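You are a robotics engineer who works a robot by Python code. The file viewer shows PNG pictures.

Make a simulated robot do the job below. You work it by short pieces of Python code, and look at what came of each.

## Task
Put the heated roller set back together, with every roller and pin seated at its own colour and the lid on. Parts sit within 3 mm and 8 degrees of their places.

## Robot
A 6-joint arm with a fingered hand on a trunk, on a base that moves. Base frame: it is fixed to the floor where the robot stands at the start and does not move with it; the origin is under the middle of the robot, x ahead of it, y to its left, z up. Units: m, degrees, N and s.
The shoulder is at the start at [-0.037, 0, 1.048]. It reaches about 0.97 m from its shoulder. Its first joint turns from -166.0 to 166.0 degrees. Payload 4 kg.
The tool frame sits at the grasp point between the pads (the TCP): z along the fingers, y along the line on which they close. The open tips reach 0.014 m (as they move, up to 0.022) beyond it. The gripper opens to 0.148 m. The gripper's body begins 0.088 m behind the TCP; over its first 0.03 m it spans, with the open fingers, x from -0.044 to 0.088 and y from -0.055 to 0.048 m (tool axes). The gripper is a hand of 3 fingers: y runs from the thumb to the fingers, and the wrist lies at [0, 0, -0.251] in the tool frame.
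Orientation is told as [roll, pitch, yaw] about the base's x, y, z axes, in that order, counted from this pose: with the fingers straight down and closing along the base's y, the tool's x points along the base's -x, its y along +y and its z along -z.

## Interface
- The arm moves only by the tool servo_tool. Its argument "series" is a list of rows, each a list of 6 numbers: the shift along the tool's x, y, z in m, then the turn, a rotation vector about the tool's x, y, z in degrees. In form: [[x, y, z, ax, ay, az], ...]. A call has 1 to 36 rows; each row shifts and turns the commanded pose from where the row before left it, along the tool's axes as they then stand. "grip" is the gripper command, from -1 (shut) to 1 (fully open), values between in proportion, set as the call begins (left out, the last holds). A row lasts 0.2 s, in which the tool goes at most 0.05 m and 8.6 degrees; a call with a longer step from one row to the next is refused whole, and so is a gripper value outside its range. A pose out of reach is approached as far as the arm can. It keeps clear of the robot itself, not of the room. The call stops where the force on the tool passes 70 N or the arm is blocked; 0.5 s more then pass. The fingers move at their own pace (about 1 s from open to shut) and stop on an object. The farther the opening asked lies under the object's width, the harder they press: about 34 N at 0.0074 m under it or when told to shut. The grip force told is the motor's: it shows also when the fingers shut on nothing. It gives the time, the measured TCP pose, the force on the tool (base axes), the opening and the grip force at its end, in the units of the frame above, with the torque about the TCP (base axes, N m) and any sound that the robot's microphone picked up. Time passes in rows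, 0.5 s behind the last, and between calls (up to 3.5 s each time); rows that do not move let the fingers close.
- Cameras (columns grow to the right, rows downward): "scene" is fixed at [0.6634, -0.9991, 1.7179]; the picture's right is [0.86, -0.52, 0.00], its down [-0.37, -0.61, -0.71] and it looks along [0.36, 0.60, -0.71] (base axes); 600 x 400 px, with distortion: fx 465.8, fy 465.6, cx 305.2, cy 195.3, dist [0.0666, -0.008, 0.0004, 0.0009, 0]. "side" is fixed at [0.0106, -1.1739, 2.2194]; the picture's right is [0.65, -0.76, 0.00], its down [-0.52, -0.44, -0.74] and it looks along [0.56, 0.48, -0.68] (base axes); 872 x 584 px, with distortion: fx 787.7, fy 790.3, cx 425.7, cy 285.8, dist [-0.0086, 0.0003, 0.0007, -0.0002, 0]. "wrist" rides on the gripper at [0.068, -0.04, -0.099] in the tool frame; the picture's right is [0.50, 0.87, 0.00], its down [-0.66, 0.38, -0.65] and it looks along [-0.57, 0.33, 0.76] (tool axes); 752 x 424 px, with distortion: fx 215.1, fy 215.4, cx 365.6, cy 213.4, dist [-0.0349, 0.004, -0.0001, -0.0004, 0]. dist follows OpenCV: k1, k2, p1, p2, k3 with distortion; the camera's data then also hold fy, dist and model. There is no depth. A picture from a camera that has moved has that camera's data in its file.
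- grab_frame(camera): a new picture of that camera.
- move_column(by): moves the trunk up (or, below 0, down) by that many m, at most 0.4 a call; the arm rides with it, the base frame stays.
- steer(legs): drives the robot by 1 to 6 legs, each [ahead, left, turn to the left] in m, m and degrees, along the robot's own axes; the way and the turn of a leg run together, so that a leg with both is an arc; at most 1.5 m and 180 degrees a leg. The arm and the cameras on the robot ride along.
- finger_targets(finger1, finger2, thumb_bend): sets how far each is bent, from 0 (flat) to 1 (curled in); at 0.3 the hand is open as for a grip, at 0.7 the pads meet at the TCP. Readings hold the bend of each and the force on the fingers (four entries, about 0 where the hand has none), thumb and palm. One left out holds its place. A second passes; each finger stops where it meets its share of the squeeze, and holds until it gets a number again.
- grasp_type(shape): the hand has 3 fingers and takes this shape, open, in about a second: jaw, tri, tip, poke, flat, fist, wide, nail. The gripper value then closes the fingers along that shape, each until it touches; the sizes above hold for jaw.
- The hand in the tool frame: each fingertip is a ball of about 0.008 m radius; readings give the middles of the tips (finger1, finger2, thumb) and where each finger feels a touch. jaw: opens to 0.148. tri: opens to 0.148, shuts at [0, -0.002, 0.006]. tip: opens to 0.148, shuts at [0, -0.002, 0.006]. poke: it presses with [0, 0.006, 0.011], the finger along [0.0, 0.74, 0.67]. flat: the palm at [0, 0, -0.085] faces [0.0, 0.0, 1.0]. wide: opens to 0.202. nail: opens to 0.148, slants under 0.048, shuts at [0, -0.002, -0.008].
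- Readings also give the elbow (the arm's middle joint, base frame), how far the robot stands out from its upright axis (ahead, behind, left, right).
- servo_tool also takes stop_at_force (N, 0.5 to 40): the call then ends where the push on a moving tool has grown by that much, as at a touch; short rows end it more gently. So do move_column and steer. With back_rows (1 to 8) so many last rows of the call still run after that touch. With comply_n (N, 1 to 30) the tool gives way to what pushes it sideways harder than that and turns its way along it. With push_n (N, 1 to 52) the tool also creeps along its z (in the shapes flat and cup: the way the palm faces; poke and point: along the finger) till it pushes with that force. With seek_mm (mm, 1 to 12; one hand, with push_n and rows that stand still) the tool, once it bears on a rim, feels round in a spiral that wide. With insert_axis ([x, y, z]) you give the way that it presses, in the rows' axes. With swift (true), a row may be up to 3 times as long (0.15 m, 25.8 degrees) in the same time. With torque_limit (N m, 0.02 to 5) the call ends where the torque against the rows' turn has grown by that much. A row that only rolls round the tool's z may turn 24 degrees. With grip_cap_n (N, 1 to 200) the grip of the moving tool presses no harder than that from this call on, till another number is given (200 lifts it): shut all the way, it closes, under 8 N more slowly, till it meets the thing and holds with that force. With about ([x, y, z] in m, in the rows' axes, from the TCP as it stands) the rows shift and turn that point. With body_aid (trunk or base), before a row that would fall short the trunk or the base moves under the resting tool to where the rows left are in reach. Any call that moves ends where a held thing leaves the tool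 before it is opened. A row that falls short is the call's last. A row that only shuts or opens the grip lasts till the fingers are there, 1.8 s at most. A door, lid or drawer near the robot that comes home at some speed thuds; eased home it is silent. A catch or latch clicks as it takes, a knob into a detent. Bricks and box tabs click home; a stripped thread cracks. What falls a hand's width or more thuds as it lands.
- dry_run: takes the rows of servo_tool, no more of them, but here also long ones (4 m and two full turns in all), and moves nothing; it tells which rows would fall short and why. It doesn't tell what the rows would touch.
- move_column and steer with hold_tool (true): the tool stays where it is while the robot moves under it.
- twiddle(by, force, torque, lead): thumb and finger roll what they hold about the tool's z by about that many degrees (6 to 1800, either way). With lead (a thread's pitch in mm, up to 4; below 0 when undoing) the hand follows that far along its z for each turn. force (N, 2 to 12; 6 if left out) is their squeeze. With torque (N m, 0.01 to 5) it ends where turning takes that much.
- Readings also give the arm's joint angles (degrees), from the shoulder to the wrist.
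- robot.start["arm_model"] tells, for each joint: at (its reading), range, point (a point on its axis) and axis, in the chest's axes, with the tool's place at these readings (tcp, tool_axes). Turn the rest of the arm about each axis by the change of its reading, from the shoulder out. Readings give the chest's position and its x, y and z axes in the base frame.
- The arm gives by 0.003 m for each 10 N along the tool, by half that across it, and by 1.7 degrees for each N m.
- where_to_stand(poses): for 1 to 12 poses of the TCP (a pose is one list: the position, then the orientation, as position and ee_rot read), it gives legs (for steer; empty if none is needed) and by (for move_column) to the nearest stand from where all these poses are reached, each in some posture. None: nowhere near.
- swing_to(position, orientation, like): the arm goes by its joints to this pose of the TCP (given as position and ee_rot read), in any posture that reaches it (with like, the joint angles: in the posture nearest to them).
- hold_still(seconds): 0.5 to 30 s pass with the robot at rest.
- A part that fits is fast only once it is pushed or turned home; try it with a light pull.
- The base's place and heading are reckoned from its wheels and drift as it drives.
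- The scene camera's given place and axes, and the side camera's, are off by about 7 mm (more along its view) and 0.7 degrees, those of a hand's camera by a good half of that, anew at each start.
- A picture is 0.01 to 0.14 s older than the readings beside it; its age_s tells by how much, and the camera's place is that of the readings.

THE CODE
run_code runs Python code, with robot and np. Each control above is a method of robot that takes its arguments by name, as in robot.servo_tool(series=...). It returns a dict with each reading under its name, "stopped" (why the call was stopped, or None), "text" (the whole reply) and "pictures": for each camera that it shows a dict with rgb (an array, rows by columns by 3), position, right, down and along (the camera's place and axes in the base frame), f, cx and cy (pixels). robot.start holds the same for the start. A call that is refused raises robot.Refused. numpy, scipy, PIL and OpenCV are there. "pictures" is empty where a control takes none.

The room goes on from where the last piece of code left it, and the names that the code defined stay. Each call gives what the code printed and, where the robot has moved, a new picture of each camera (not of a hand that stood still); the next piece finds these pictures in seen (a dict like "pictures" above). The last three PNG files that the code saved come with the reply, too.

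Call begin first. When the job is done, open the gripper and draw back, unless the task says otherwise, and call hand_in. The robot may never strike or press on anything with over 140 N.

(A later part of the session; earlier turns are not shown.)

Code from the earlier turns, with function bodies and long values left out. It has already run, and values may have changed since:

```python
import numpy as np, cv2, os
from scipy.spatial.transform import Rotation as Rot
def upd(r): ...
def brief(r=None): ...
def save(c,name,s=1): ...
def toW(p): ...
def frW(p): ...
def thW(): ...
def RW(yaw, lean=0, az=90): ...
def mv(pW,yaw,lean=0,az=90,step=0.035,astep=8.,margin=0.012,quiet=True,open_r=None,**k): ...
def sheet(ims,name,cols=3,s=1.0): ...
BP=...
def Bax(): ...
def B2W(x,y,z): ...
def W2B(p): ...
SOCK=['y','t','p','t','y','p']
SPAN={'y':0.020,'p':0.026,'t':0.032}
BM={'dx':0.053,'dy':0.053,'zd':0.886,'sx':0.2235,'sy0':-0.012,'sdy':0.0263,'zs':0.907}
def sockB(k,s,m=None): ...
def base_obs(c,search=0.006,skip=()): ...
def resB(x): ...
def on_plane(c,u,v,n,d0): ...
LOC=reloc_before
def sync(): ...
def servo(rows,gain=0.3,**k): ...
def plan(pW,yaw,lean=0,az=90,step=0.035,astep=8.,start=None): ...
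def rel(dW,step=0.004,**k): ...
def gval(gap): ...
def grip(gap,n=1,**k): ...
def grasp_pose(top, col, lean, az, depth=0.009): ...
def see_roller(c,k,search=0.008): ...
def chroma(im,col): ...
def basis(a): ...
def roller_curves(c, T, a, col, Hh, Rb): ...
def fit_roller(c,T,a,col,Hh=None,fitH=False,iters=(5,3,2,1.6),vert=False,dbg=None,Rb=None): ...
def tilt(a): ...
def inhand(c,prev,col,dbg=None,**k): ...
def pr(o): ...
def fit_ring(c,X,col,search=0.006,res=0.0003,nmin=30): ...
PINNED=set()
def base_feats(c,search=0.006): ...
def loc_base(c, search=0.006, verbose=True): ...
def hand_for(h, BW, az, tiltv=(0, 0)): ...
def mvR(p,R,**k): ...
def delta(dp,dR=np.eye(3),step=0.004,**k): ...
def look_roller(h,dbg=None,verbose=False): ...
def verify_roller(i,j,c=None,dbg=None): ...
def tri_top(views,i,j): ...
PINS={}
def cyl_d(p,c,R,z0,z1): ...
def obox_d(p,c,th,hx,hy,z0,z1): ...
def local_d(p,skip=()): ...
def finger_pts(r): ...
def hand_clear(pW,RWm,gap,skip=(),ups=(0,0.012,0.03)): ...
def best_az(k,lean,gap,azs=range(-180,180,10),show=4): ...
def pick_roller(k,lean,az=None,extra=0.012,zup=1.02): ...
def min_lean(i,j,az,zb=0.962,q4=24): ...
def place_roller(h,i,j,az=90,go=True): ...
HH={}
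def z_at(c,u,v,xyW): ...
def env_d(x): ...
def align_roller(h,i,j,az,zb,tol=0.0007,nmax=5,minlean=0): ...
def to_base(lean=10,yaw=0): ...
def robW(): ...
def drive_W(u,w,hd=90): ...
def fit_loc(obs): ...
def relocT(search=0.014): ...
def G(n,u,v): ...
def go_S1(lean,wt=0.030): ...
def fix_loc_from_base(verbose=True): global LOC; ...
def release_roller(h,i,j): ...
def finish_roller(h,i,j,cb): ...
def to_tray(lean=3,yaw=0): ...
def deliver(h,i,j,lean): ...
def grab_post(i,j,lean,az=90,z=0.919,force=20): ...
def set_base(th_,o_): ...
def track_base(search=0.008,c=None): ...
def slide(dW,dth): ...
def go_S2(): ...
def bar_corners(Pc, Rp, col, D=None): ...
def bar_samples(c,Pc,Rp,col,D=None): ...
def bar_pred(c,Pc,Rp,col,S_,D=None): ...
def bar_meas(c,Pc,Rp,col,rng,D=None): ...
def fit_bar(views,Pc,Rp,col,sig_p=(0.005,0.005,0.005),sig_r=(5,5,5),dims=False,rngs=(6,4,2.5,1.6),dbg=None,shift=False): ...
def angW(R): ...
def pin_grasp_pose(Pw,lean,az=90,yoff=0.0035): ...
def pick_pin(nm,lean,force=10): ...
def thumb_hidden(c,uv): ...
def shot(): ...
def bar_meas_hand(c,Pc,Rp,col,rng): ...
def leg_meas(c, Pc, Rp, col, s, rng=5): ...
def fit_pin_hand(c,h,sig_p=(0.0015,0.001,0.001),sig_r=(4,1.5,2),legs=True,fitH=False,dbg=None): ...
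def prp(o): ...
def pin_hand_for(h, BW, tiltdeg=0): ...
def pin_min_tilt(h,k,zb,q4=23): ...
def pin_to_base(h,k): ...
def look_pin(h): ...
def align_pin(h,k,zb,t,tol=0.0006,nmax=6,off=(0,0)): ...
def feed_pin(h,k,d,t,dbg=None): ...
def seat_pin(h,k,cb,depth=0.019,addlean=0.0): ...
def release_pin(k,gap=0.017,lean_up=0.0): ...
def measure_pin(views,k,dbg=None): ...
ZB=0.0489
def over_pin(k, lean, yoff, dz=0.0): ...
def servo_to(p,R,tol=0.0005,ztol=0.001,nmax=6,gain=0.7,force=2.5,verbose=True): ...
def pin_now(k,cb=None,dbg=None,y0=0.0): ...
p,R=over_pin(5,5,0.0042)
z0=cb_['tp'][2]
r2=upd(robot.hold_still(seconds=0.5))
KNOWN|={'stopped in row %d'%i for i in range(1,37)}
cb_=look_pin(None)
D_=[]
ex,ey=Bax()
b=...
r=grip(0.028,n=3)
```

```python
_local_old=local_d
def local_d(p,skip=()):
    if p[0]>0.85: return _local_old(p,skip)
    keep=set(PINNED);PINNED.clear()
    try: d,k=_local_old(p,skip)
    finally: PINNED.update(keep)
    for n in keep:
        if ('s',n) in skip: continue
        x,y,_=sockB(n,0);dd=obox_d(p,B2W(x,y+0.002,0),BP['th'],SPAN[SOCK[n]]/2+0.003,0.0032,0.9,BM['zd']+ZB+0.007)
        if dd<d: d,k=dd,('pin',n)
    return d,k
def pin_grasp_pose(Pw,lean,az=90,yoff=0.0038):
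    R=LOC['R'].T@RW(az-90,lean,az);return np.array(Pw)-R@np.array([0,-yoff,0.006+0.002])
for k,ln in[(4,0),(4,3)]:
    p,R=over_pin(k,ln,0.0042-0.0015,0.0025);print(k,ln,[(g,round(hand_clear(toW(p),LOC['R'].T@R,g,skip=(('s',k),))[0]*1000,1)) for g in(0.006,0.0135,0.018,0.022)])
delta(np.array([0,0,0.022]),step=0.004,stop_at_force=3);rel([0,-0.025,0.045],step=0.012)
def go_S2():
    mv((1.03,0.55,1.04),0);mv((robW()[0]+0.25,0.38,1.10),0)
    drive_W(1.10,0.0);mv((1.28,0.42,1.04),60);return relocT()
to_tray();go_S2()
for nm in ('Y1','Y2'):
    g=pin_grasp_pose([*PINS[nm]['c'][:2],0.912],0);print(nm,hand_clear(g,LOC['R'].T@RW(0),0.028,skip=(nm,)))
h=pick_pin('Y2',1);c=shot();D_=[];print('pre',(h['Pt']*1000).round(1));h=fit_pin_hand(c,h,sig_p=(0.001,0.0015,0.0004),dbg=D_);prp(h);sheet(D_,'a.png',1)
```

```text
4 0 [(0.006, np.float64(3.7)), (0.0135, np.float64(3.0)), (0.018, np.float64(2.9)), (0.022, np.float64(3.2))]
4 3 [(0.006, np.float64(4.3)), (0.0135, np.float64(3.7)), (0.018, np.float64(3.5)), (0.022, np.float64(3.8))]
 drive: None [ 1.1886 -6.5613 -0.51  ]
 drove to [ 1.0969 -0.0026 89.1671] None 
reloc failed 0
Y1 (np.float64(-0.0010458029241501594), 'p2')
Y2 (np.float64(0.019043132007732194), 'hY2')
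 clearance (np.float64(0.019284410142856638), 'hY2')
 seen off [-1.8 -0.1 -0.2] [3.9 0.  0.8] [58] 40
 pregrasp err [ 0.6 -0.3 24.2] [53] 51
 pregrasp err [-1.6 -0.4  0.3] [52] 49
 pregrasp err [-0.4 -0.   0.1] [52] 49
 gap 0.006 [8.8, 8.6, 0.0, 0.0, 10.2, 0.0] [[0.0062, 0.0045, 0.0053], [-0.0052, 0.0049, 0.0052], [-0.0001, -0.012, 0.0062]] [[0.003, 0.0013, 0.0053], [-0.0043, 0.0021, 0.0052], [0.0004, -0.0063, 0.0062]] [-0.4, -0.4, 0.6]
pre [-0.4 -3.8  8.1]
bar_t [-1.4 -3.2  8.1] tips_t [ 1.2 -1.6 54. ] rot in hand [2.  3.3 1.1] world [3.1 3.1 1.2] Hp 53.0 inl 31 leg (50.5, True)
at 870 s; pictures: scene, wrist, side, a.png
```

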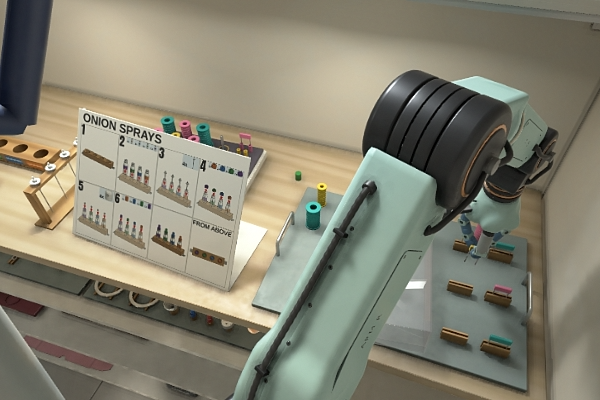

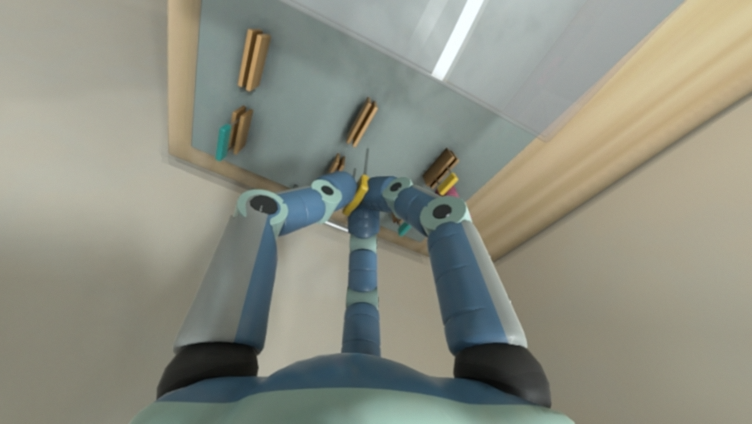

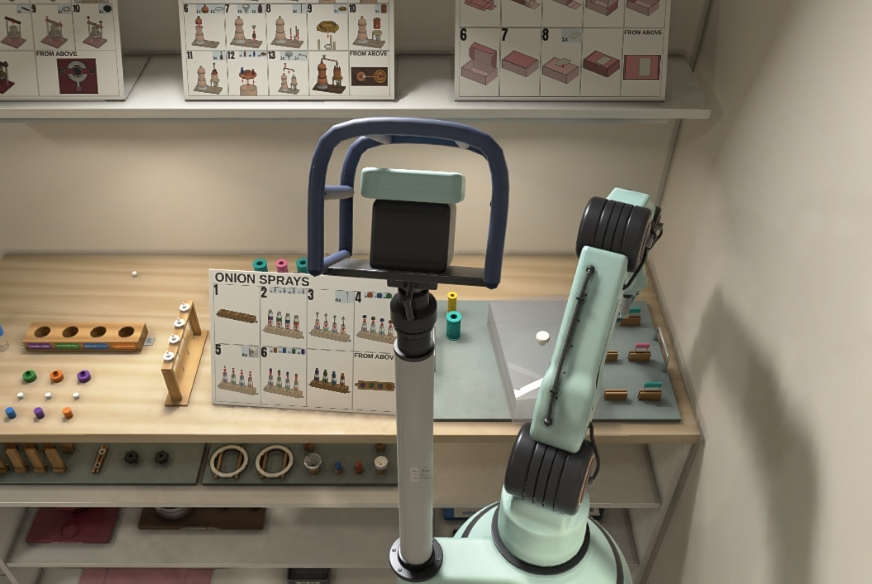

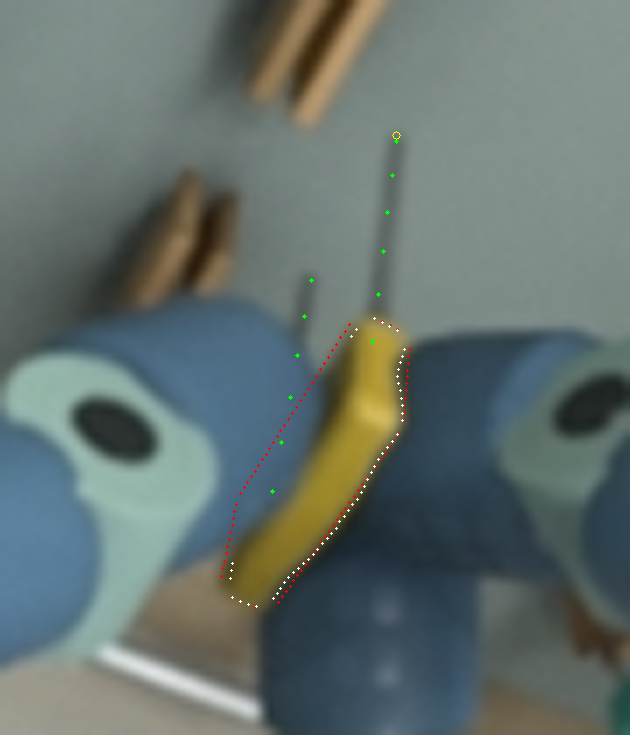

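```python
def pin_to_base(h,k):
    go_S1(0,wt=0.033 if k>=4 else 0.028);mv((1.05,0.57,1.02),0,0,90);mv((0.96,0.66,1.02),0,0,90);mv((0.845,0.665,1.02),0,0,90)
    c=shot();D_=[];h=fit_pin_hand(c,h,sig_p=(0.001,0.001,0.0004),dbg=D_);prp(h);HH['h']=h;HH['D']=D_
    if not(h['leg'] and h['leg']['tip'] is not None): sheet(D_,'a.png',1);raise RuntimeError('leg not seen')
    mv((0.68,0.68,1.02),0,0,90);fix_loc_from_base();return h
def insert_pin(h,k):
    D_=HH.get('D',[]);t=pin_min_tilt(h,k,0.95);t2=pin_min_tilt(h,k,0.912,q4=21);print(' tilt needed',t,t2)
    mvR(*pin_hand_for(h,B2W(*sockB(k,0)[:2],0.958),t))
    cb=look_pin(h);p,R=pin_hand_for(h,B2W(*sockB(k,0)[:2],0.925),t2);r=delta(p-cb['tp'],R@cb['tR'].T,step=0.006,stop_at_force=2.5)
    cb,ok=align_pin(h,k,BM['zs']+0.006,t2)
    fit_pin_hand(cb,h,legs=False,sig_r=(0.01,0.01,0.01),sig_p=(1e-5,1e-5,1e-5),dbg=D_)
    if not ok: sheet(D_,'a.png',3);raise RuntimeError('pin not aligned')
    cb,h2,r=feed_pin(h,k,0.009,t2/2)
    if not r['stopped']: cb,h2,r=feed_pin(h,k,0.006,t2/2,D_)
    sheet(D_,'a.png',3)
    slip=np.linalg.norm(h2['Pt']-h['Pt'])
    if r['stopped'] or slip>0.002: raise RuntimeError('pin did not enter cleanly, slip %.4f'%slip)
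    return cb
def settle_pin(h,k,cb):
    ex,ey=Bax()
    bar=W2B(toW(cb['tp']+cb['tR']@h['Pt']))-[*sockB(k,0)[:2],BM['zd']]
    r=rel((0.0008-bar[1])*0.8*ey-0.5*bar[0]*ex+np.array([0,0,ZB+0.003-bar[2]]),step=0.0015,stop_at_force=3)
    cb=look_pin(h);bar=W2B(toW(cb['tp']+cb['tR']@h['Pt']))-[*sockB(k,0)[:2],BM['zd']];print(' bar',(bar*1000).round(1),r['stopped'] and 'stopped')
    r=rel((0.0013-bar[1])*0.7*ey+np.array([0,0,ZB-0.003-bar[2]]),step=0.001,stop_at_force=2.5,gain=0)
    cb=look_pin(h);bar=W2B(toW(cb['tp']+cb['tR']@h['Pt']))-[*sockB(k,0)[:2],BM['zd']];print(' bar',(bar*1000).round(1),r['stopped'] and 'stopped',r['wrist_force'])
    if bar[2]>ZB+0.004: raise RuntimeError('pin not down')
    grip(0.0135,n=4);b=pin_now(k)
    for it in range(4):
        if b[1]>0.9e-3: break
        rel(ey*(0.0014-b[1])*0.7,step=0.0003,gain=0);b=pin_now(k)
    grip(0.019,n=4);b=pin_now(k);sync()
    rel([0,0,0.02],step=0.004,stop_at_force=3);PINNED.add(k);grip(0.045);c2=look_pin(None);pin_now(k,c2)
    rel([0,-0.015 if k>2 else 0.02,0.045],step=0.012);save(c2['rgb'][60:260,240:500],'p.png',3.5)
h=pin_to_base(h,4);cb_=insert_pin(h,4);settle_pin(h,4,cb_);brief()
```

```text
drive: None [-1.7419  5.1441  1.72  ]
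 drove to [ 0.6971  0.0048 90.1671] None 
reloc ['t1', 'y1'] res px 0.13 robot [0.6991 0.0034] 90.5
 drove to [ 0.7016  0.0305 90.4992] None 
bar_t [-1.9 -2.9  8.1] tips_t [ 1.2 -0.6 54. ] rot in hand [2.9 3.9 1.8] world [3.2 4.  1.7] Hp 53.0 inl 34 leg (44.5, True)
 base fit 10 / 12 med px 0.11 shift mm [-0.9 -1.3 -0.9] rot [ 0.01 -0.01  0.05]
 robot [ 0.7014  0.0294 90.5515]
 tilt needed 1.0 0.0
  it0 err [-0.5  1.3  9.8] ang 0.2 nf 12 q4 21.5
  it1 err [ 2.2  1.2 -0.1] ang 0.2 nf 12 q4 23.3
  it2 err [ 0.2  0.2 -0.1] ang 0.2 nf 12 q4 24.3
 fed None [ 0.4 -0.1 -0.8] tips (rigid) [-0.2  0.4 -2.7] bar [-0.1 -0.  42.9]
bar_t [-2.1 -3.2  8.5] tips_t [ 1.5 -3.6 54.4] rot in hand [-0.4  4.5  3. ] world [-3.3  0.6  3. ] Hp 53.0 inl 42 leg None
 fed None [ 0.5 -0.3  0.3] tips (rigid) [-0.5 -0.7 -8.8] bar [-0.6 -1.3 37.2]
bar_t [-1.9 -3.4  8.2] tips_t [ 1.5 -3.9 54. ] rot in hand [-0.5  4.2  3. ] world [-3.4  0.2  2.9] Hp 53.0 inl 42 leg None
 bar [ 0.7  1.1 52.2] None
 bar [ 1.1  0.  47.5] stopped [0.0, 0.6, 0.2]
  pin 4 bar at [-0.3 -0.3 48.9] inl 47
  pin 4 bar at [-0.4  0.3 49. ] inl 43
  pin 4 bar at [-0.1  2.1 48.9] inl 46
  pin 4 bar at [ 0.2  2.4 48.8] inl 48
  pin 4 bar at [ 0.   2.3 48.8] inl 56
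t 905.7 p [1.0608, -0.1371, 1.0083] e [-2.5, -4.2, -56.2] F [-0.9, -0.5, -0.6] T [0.01, 0.03, -0.01] gap 0.0438 gf 0.1 stop None 
   q [-0.1, 62.5, 0.0, 34.5, -4.1, 81.9, 1.3] elb [0.7744, -0.3118, 1.2857] base [0.4827, -0.5124, 34.2] trunk [-0.317, 0.0]
at 906 s; pictures: scene, wrist, side, a.png, p.png
```

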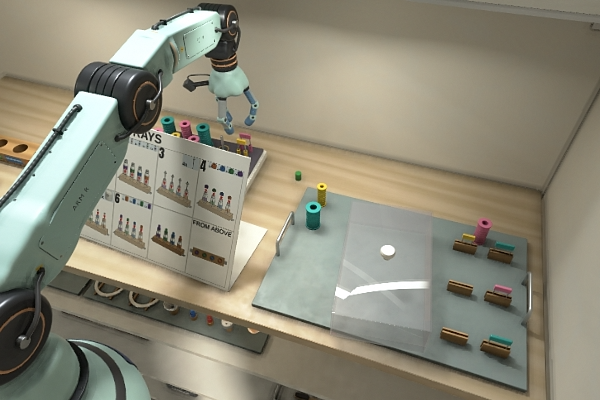

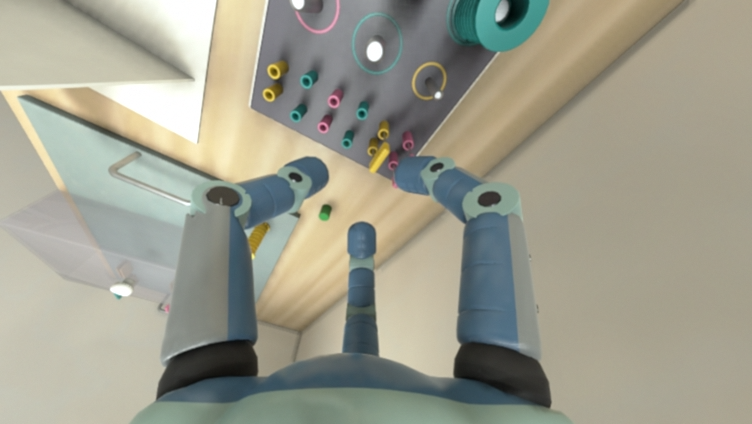

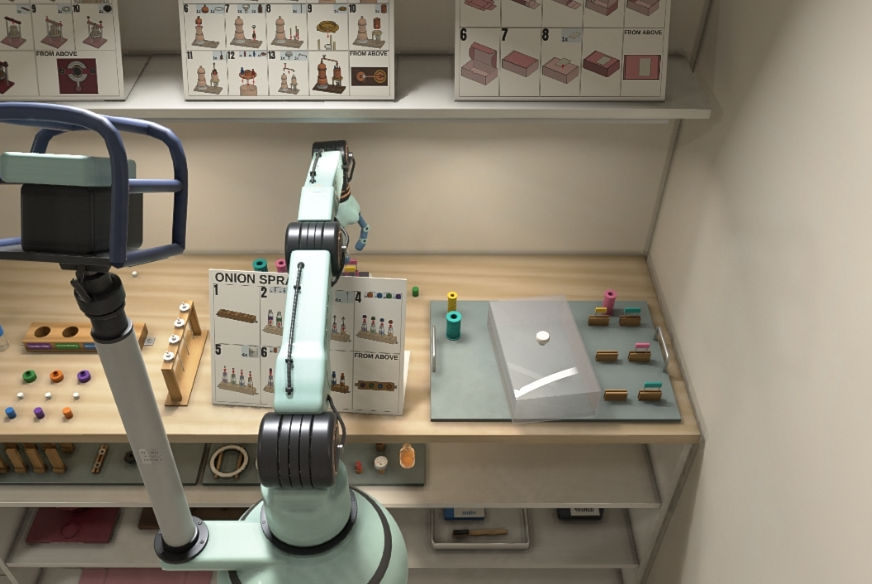

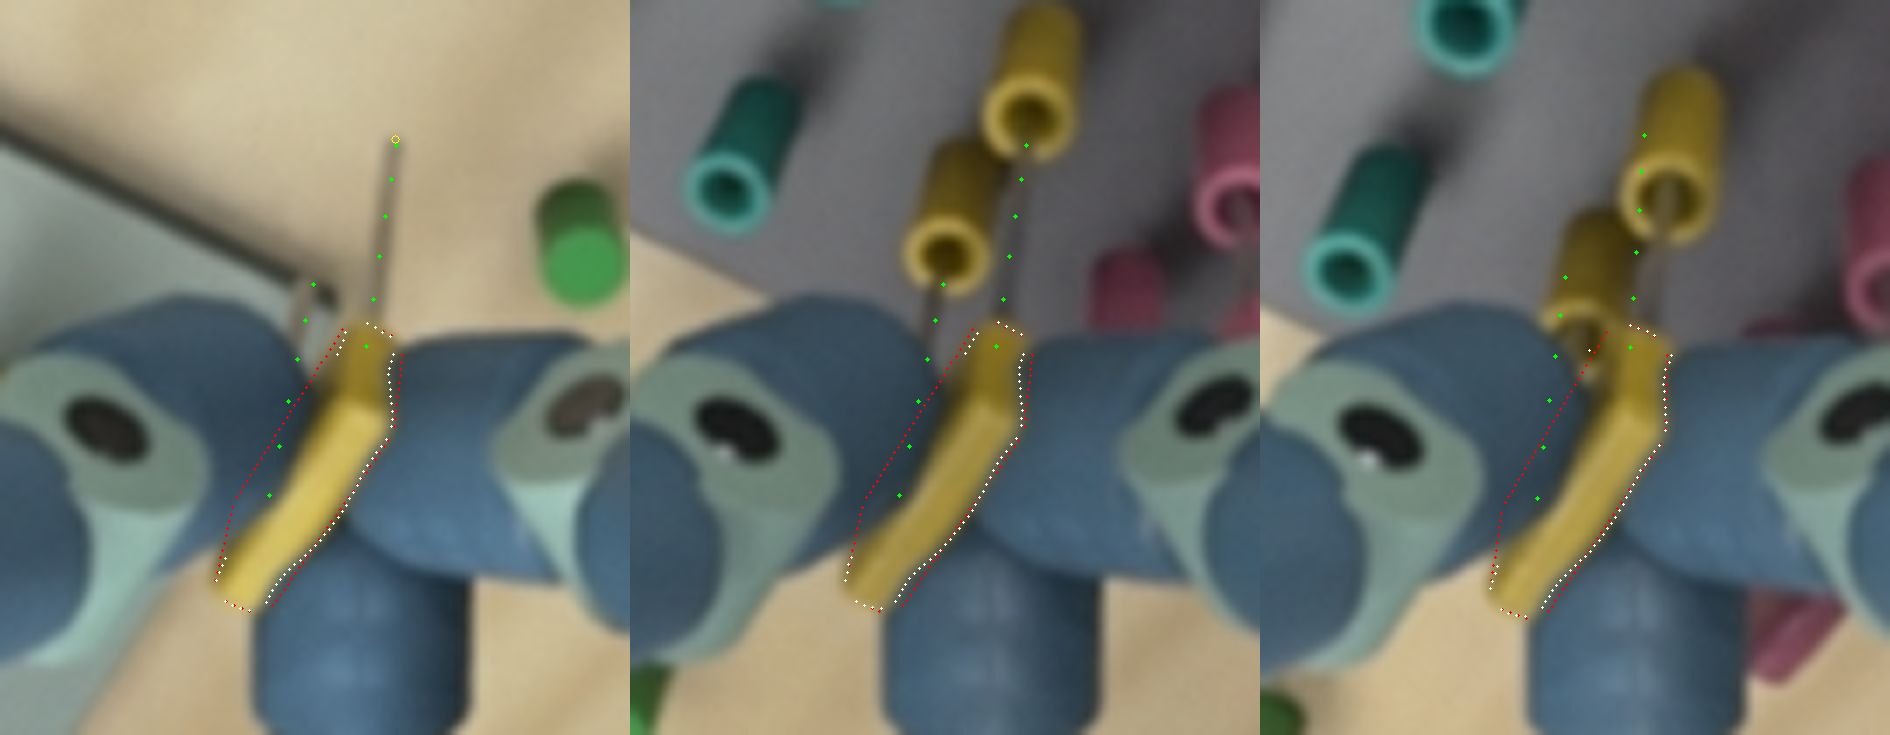

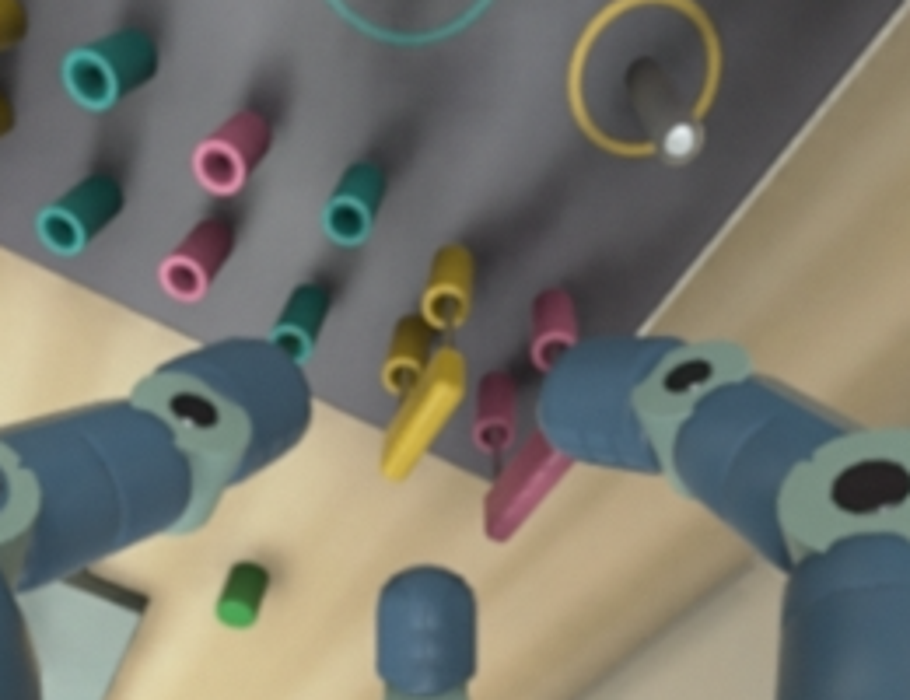

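```python
import inspect
to_tray();go_S2();h=pick_pin('T2',1);D_=[];h=fit_pin_hand(shot(),h,sig_p=(0.001,0.0015,0.0004),dbg=D_);prp(h);HH['h']=h;sheet(D_,'a.png',1)
```

```text
drove to [ 1.0899  0.0014 89.6515] None 
reloc failed 1
 clearance (np.float64(0.019284410142856624), 'hT2')
 seen off [-3.2  2.2 -0.4] [11.7  0.   0.2] [95] 82
 pregrasp err [-0.4  0.4 24.8] [71] 60
 pregrasp err [-0.2  0.4 -0.6] [98] 77
 gap 0.0052 [7.0, 7.4, 0.0, 0.1, 11.0, 0.1] [[0.0067, 0.0053, 0.0051], [-0.007, 0.0044, 0.0058], [-0.0003, -0.0123, 0.0055]] [[0.0045, 0.0013, 0.0054], [-0.0042, 0.0016, 0.0051], [-0.0003, -0.0073, 0.0065]] [0.3, 0.1, 0.4]
bar_t [-1.2 -3.2  7.5] tips_t [-2.1  0.1 53.4] rot in hand [ 4.1 -1.2  0.1] world [ 4.9 -1.4  0.1] Hp 53.0 inl 54 leg (44.7, True)
at 935 s; pictures: scene, wrist, side, a.png
```

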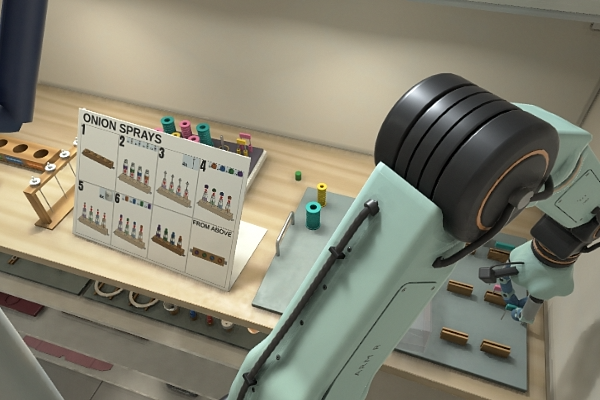

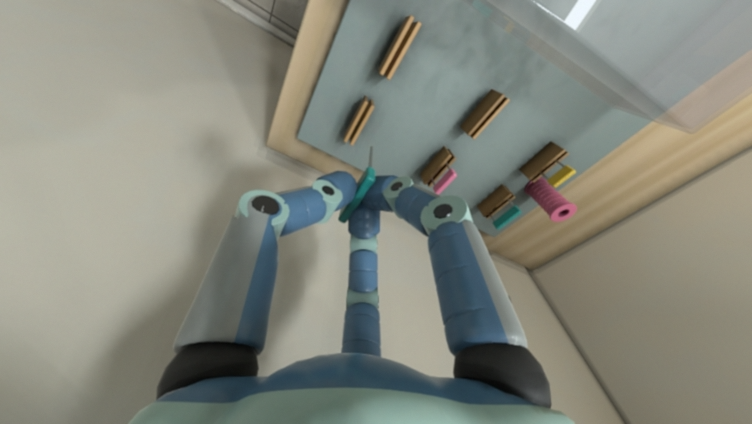

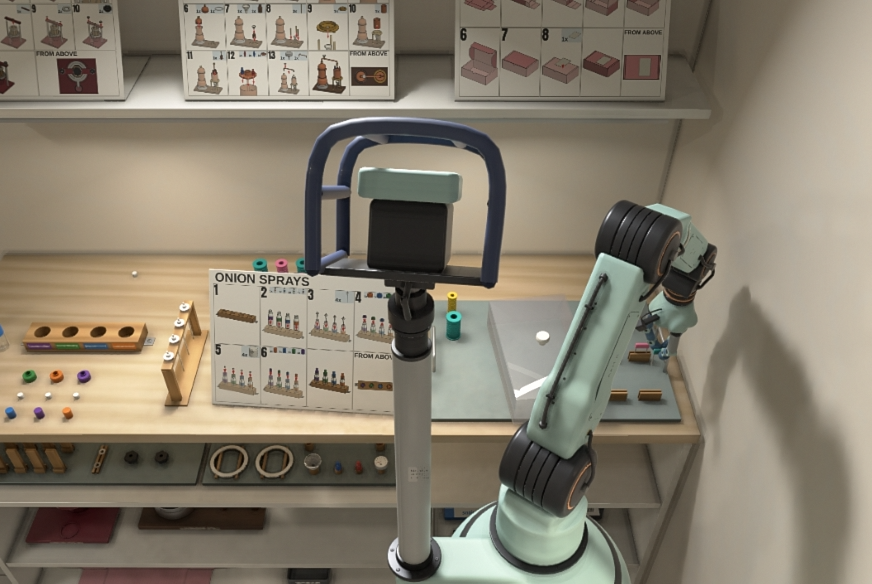

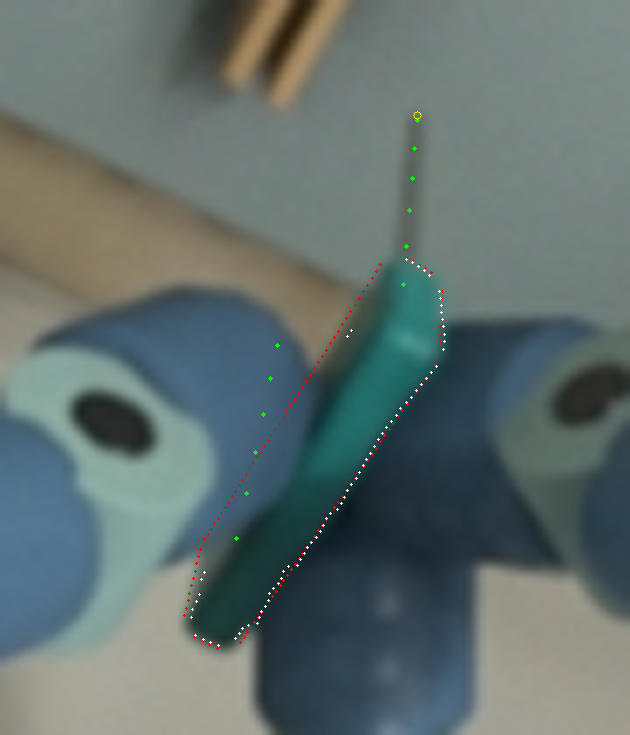

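```python
h=pin_to_base(h,3);sheet(HH['D'],'a.png',1)
```

```text
drove to [ 0.7063  0.0061 90.2515] None 
reloc ['t1', 'y1'] res px 0.13 robot [ 0.7096 -0.0008] 90.23
 drove to [ 0.7079  0.0281 90.3298] None 
bar_t [-1.6 -3.   7.5] tips_t [-2.2  1.3 53.3] rot in hand [ 5.3 -0.7  1.2] world [ 5.6 -0.7  1.1] Hp 53.0 inl 51 leg (61.7, True)
 base fit 10 / 12 med px 0.1 shift mm [-2.2  1.2 -0.2] rot [-0.01 -0.05  0.35]
 robot [ 0.7097  0.0297 90.6799]
at 952 s; pictures: scene, wrist, side, a.png
```

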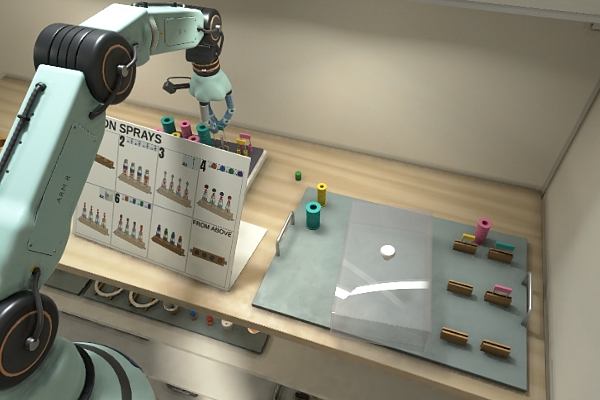

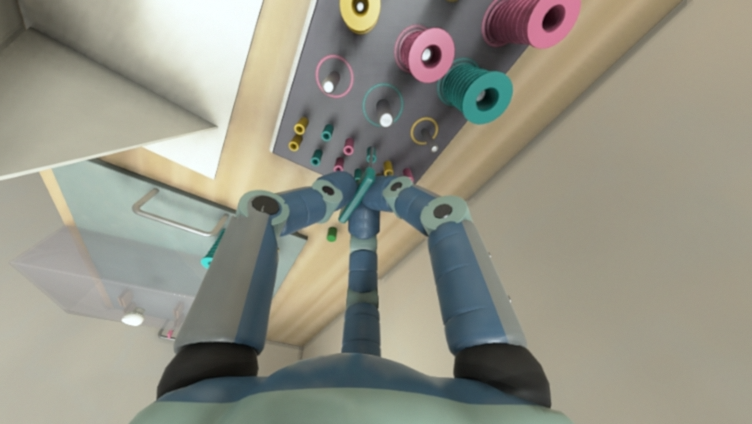

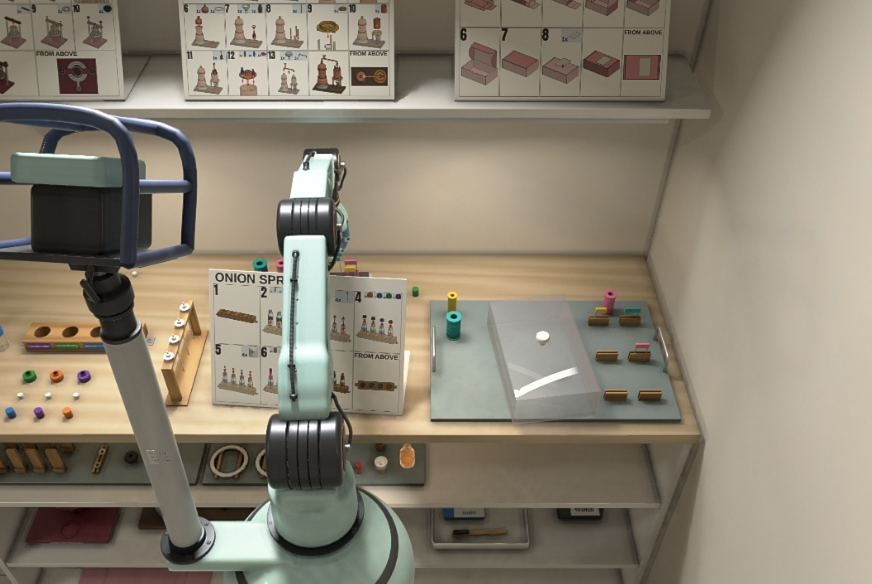

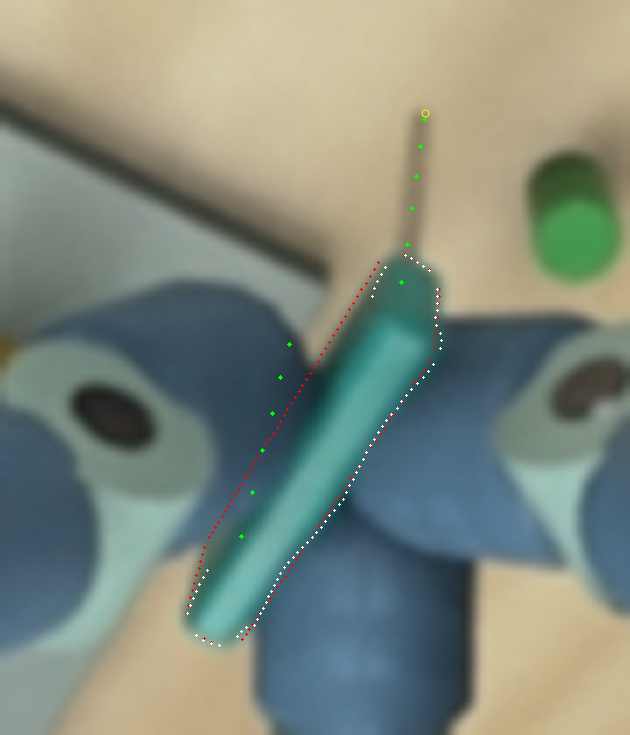

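```python
mv((0.80,0.665,1.02),0,0,90)
c=shot();D_=[];h1=fit_pin_hand(c,h,sig_p=(0.001,0.001,0.0004),dbg=D_);prp(h1);h2=fit_pin_hand(c,h1,sig_p=(0.001,0.001,0.0004),dbg=D_);prp(h2);sheet(D_,'a.png',2)
```

```text
bar_t [-1.5 -2.9  7.5] tips_t [-2.1  1.  53.4] rot in hand [ 4.9 -0.8  0.6] world [ 4.7 -0.9  0.9] Hp 53.0 inl 49 leg (77.1, True)
bar_t [-1.6 -2.9  7.6] tips_t [-2.2  1.  53.4] rot in hand [ 4.8 -0.8  0.5] world [ 4.6 -0.9  0.8] Hp 53.0 inl 48 leg (77.1, True)
at 953 s; pictures: scene, wrist, side, a.png
```

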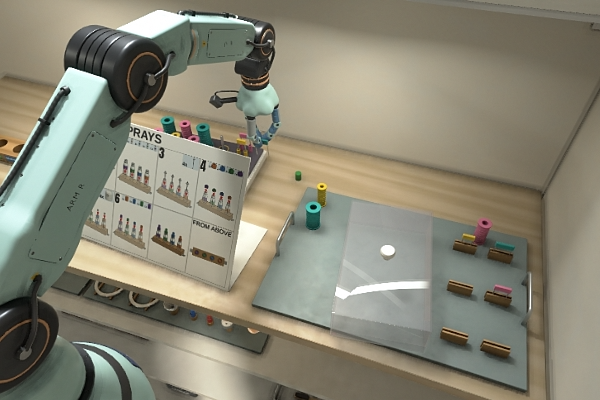

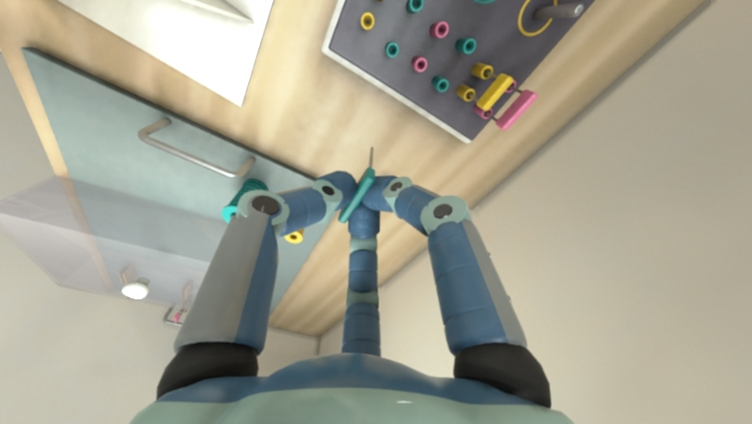

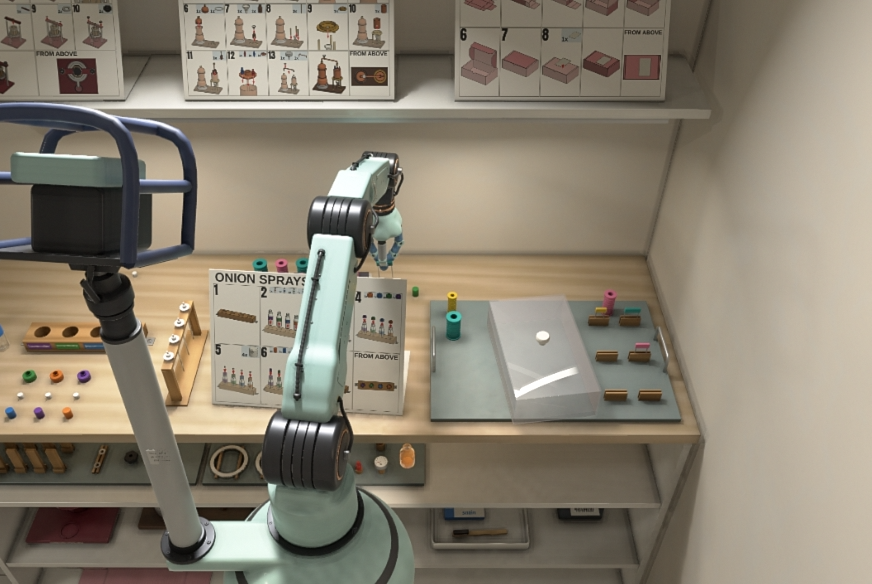

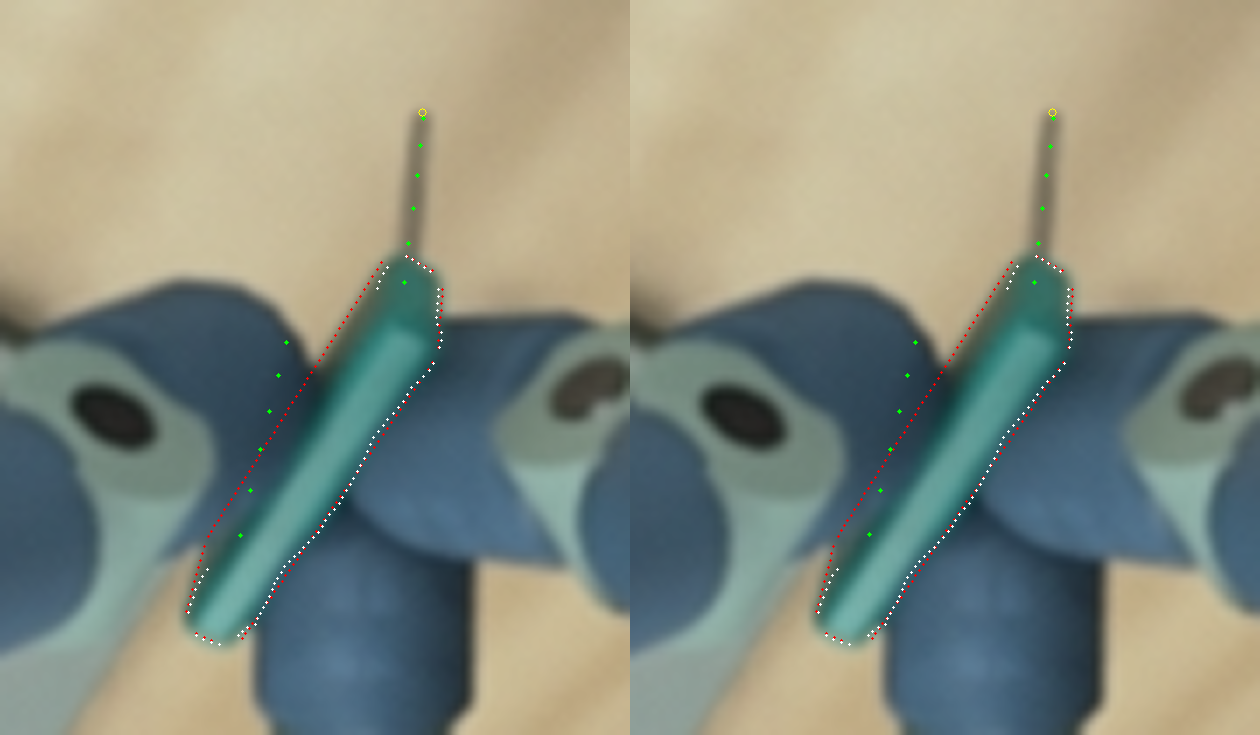

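```python
h=h2;HH['h']=h;HH['D']=[];mv((0.72,0.68,1.02),0,0,90);cb_=insert_pin(h,3)
```

```text
tilt needed 0.0 0.0
  it0 err [ 0.2 -1.  10.1] ang 0.4 nf 11 q4 38.8
  it1 err [-0.2 -0.5 -0.7] ang 0.4 nf 11 q4 39.0
 fed None [0.4 0.7 0. ] tips (rigid) [-0.1 -1.5 -3.1] bar [ 0.2 -0.5 42.8]
bar_t [-1.7 -1.9  7.6] tips_t [-2.7 10.8 51.8] rot in hand [16.  -1.3  0.6] world [11.2 -0.   2.1] Hp 53.0 inl 73 leg None
 fed None [ 0.6  0.1 -0.7] tips (rigid) [-2.4  0.3 -8. ] bar [-2.1  0.6 38.1]
bar_t [-1.6 -2.7  7.5] tips_t [-3.5  4.  53. ] rot in hand [ 8.3 -2.4  1.4] world [ 3.4 -1.3  3.1] Hp 53.0 inl 51 leg None
at 962 s; pictures: scene, wrist, side, a.png
```

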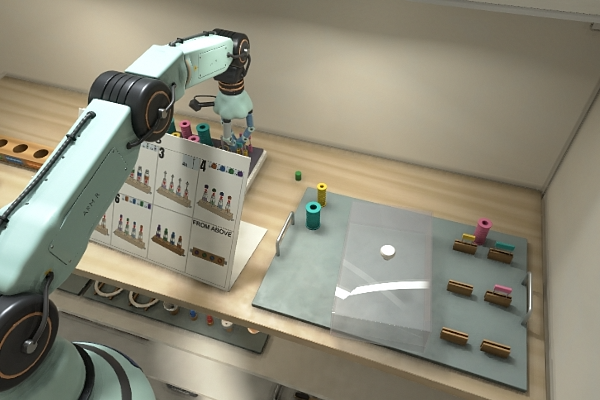

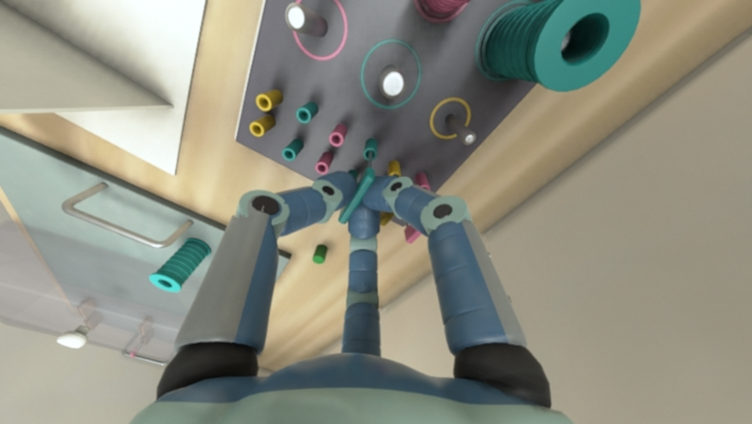

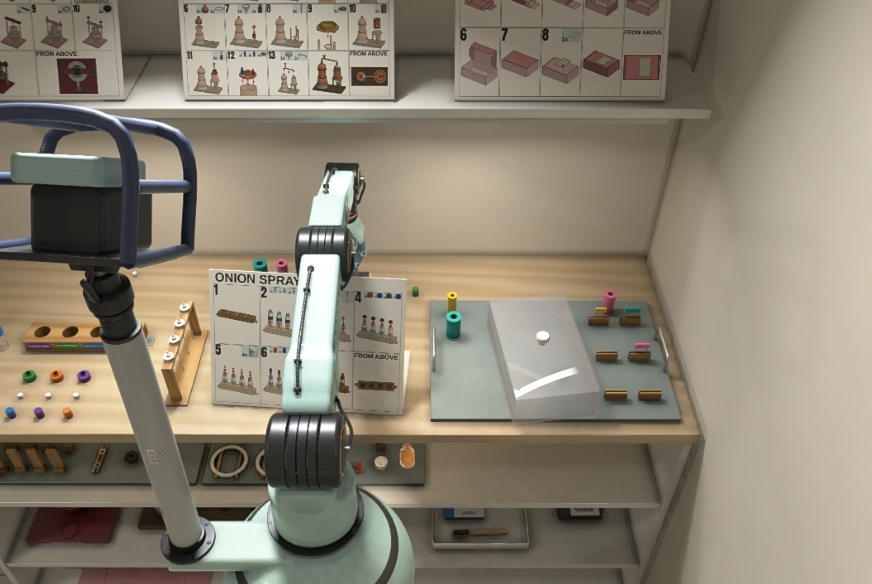

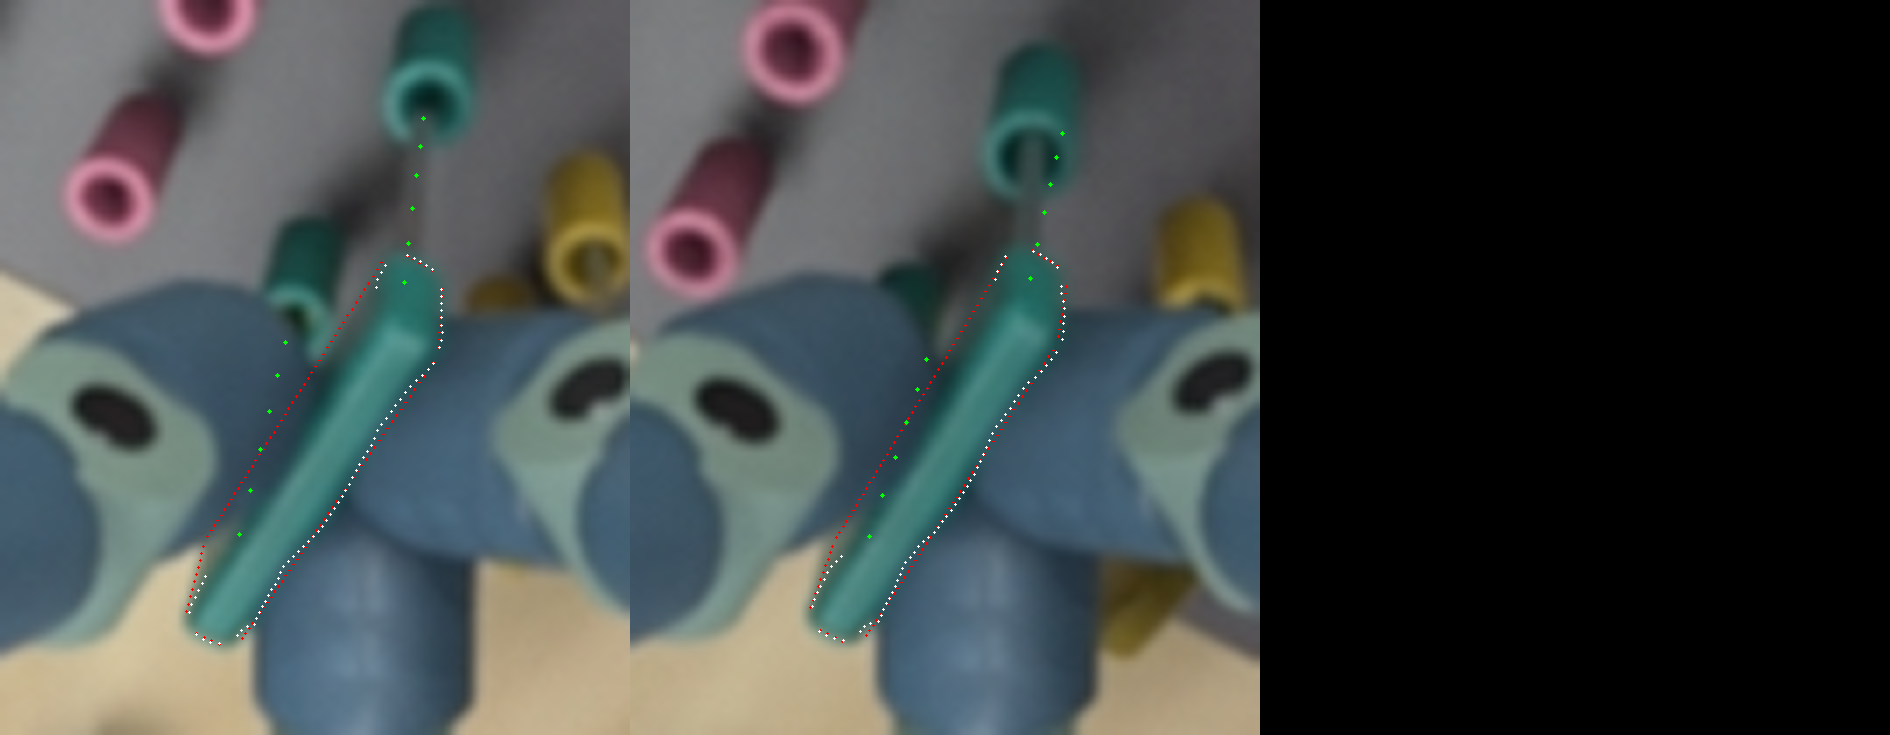

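```python
settle_pin(h,3,cb_)
```

```text
bar [ 1.  -0.3 51. ] None
 bar [ 1.   1.6 47.3] None [-0.2, -0.3, 2.3]
  pin 3 bar at [ 0.4  1.5 48.9] inl 80
  pin 3 bar at [ 0.3  1.4 48.8] inl 75
  pin 3 bar at [ 0.4  1.2 48.9] inl 69
at 971 s; pictures: scene, wrist, side, p.png
```

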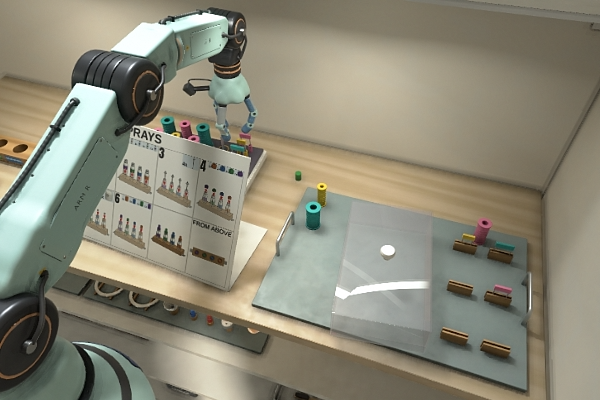

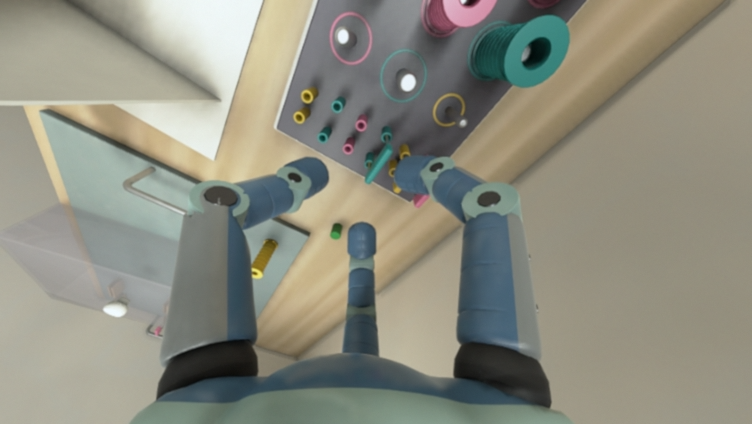

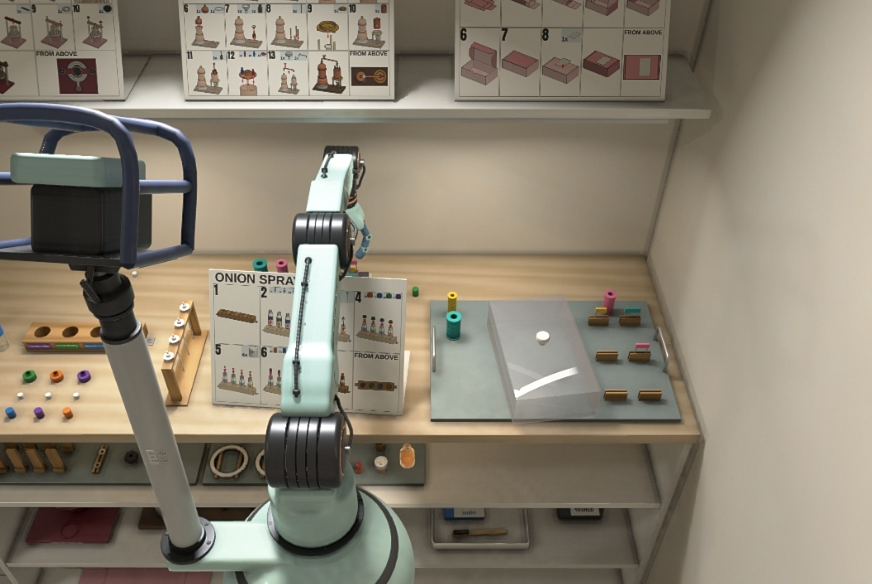

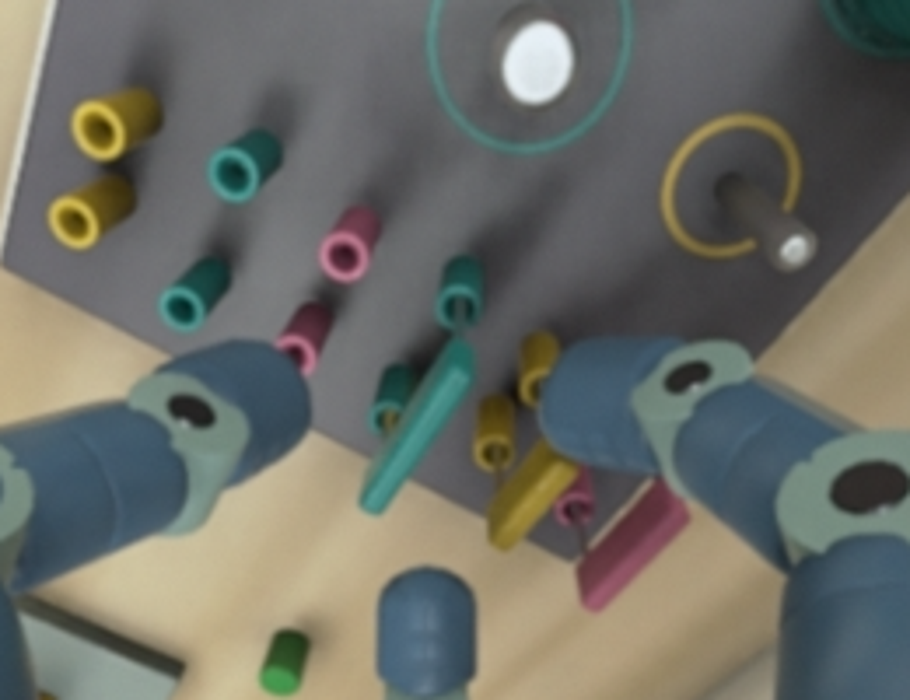

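```python
to_tray();go_S2();h=pick_pin('P1',1);D_=[];h=fit_pin_hand(shot(),h,sig_p=(0.001,0.0015,0.0004),dbg=D_);prp(h);HH['h']=h
h=pin_to_base(h,2);sheet(D_+HH['D'],'a.png',2)
```

```text
drive: None [4.927  0.7019 1.37  ]
 drove to [ 1.1073 -0.0024 89.1799] None 
reloc failed 1
 clearance (np.float64(0.018862380910872903), 'handle1.4')
 seen off [-1.6  1.7 -0.1] [ 1.7  0.1 -0. ] [74] 71
 pregrasp err [-1.2  0.2 24.1] [85] 79
 pregrasp err [1.1 0.4 1.7] [98] 94
 pregrasp err [ 0.3 -0.4  0.1] [98] 88
 gap 0.0047 [9.0, 9.3, 0.0, 0.0, 10.5, 0.0] [[0.0064, 0.0049, 0.0047], [-0.0064, 0.0053, 0.0061], [0.0001, -0.0124, 0.0057]] [[0.0025, 0.0022, 0.0052], [-0.0045, 0.003, 0.0066], [0.0004, -0.0066, 0.0054]] [-0.1, 0.5, 0.3]
bar_t [-0.2 -3.7  8.2] tips_t [ 1.1 -2.3 54.2] rot in hand [ 1.6  1.7 -1. ] world [ 2.8  1.7 -0.8] Hp 53.0 inl 34 leg (35.4, True)
 drove to [ 0.711   0.0005 90.1799] None 
reloc ['t1', 'y1'] res px 0.03 robot [0.7108 0.0001] 90.46
 drive: None [-3.756  -3.1759 -1.32  ]
 drove to [ 0.7115  0.0222 90.4599] None 
bar_t [-0.5 -3.7  8.2] tips_t [ 1.7 -1.6 54.1] rot in hand [ 2.6  2.7 -0.3] world [ 2.6  2.8 -0.4] Hp 53.0 inl 40 leg (66.4, True)
 base fit 9 / 11 med px 0.08 shift mm [-1.5  1.1 -0.8] rot [ 0.02 -0.04  0.15]
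 robot [ 0.7117  0.0236 90.6103]
at 1018 s; pictures: scene, wrist, side, a.png
```

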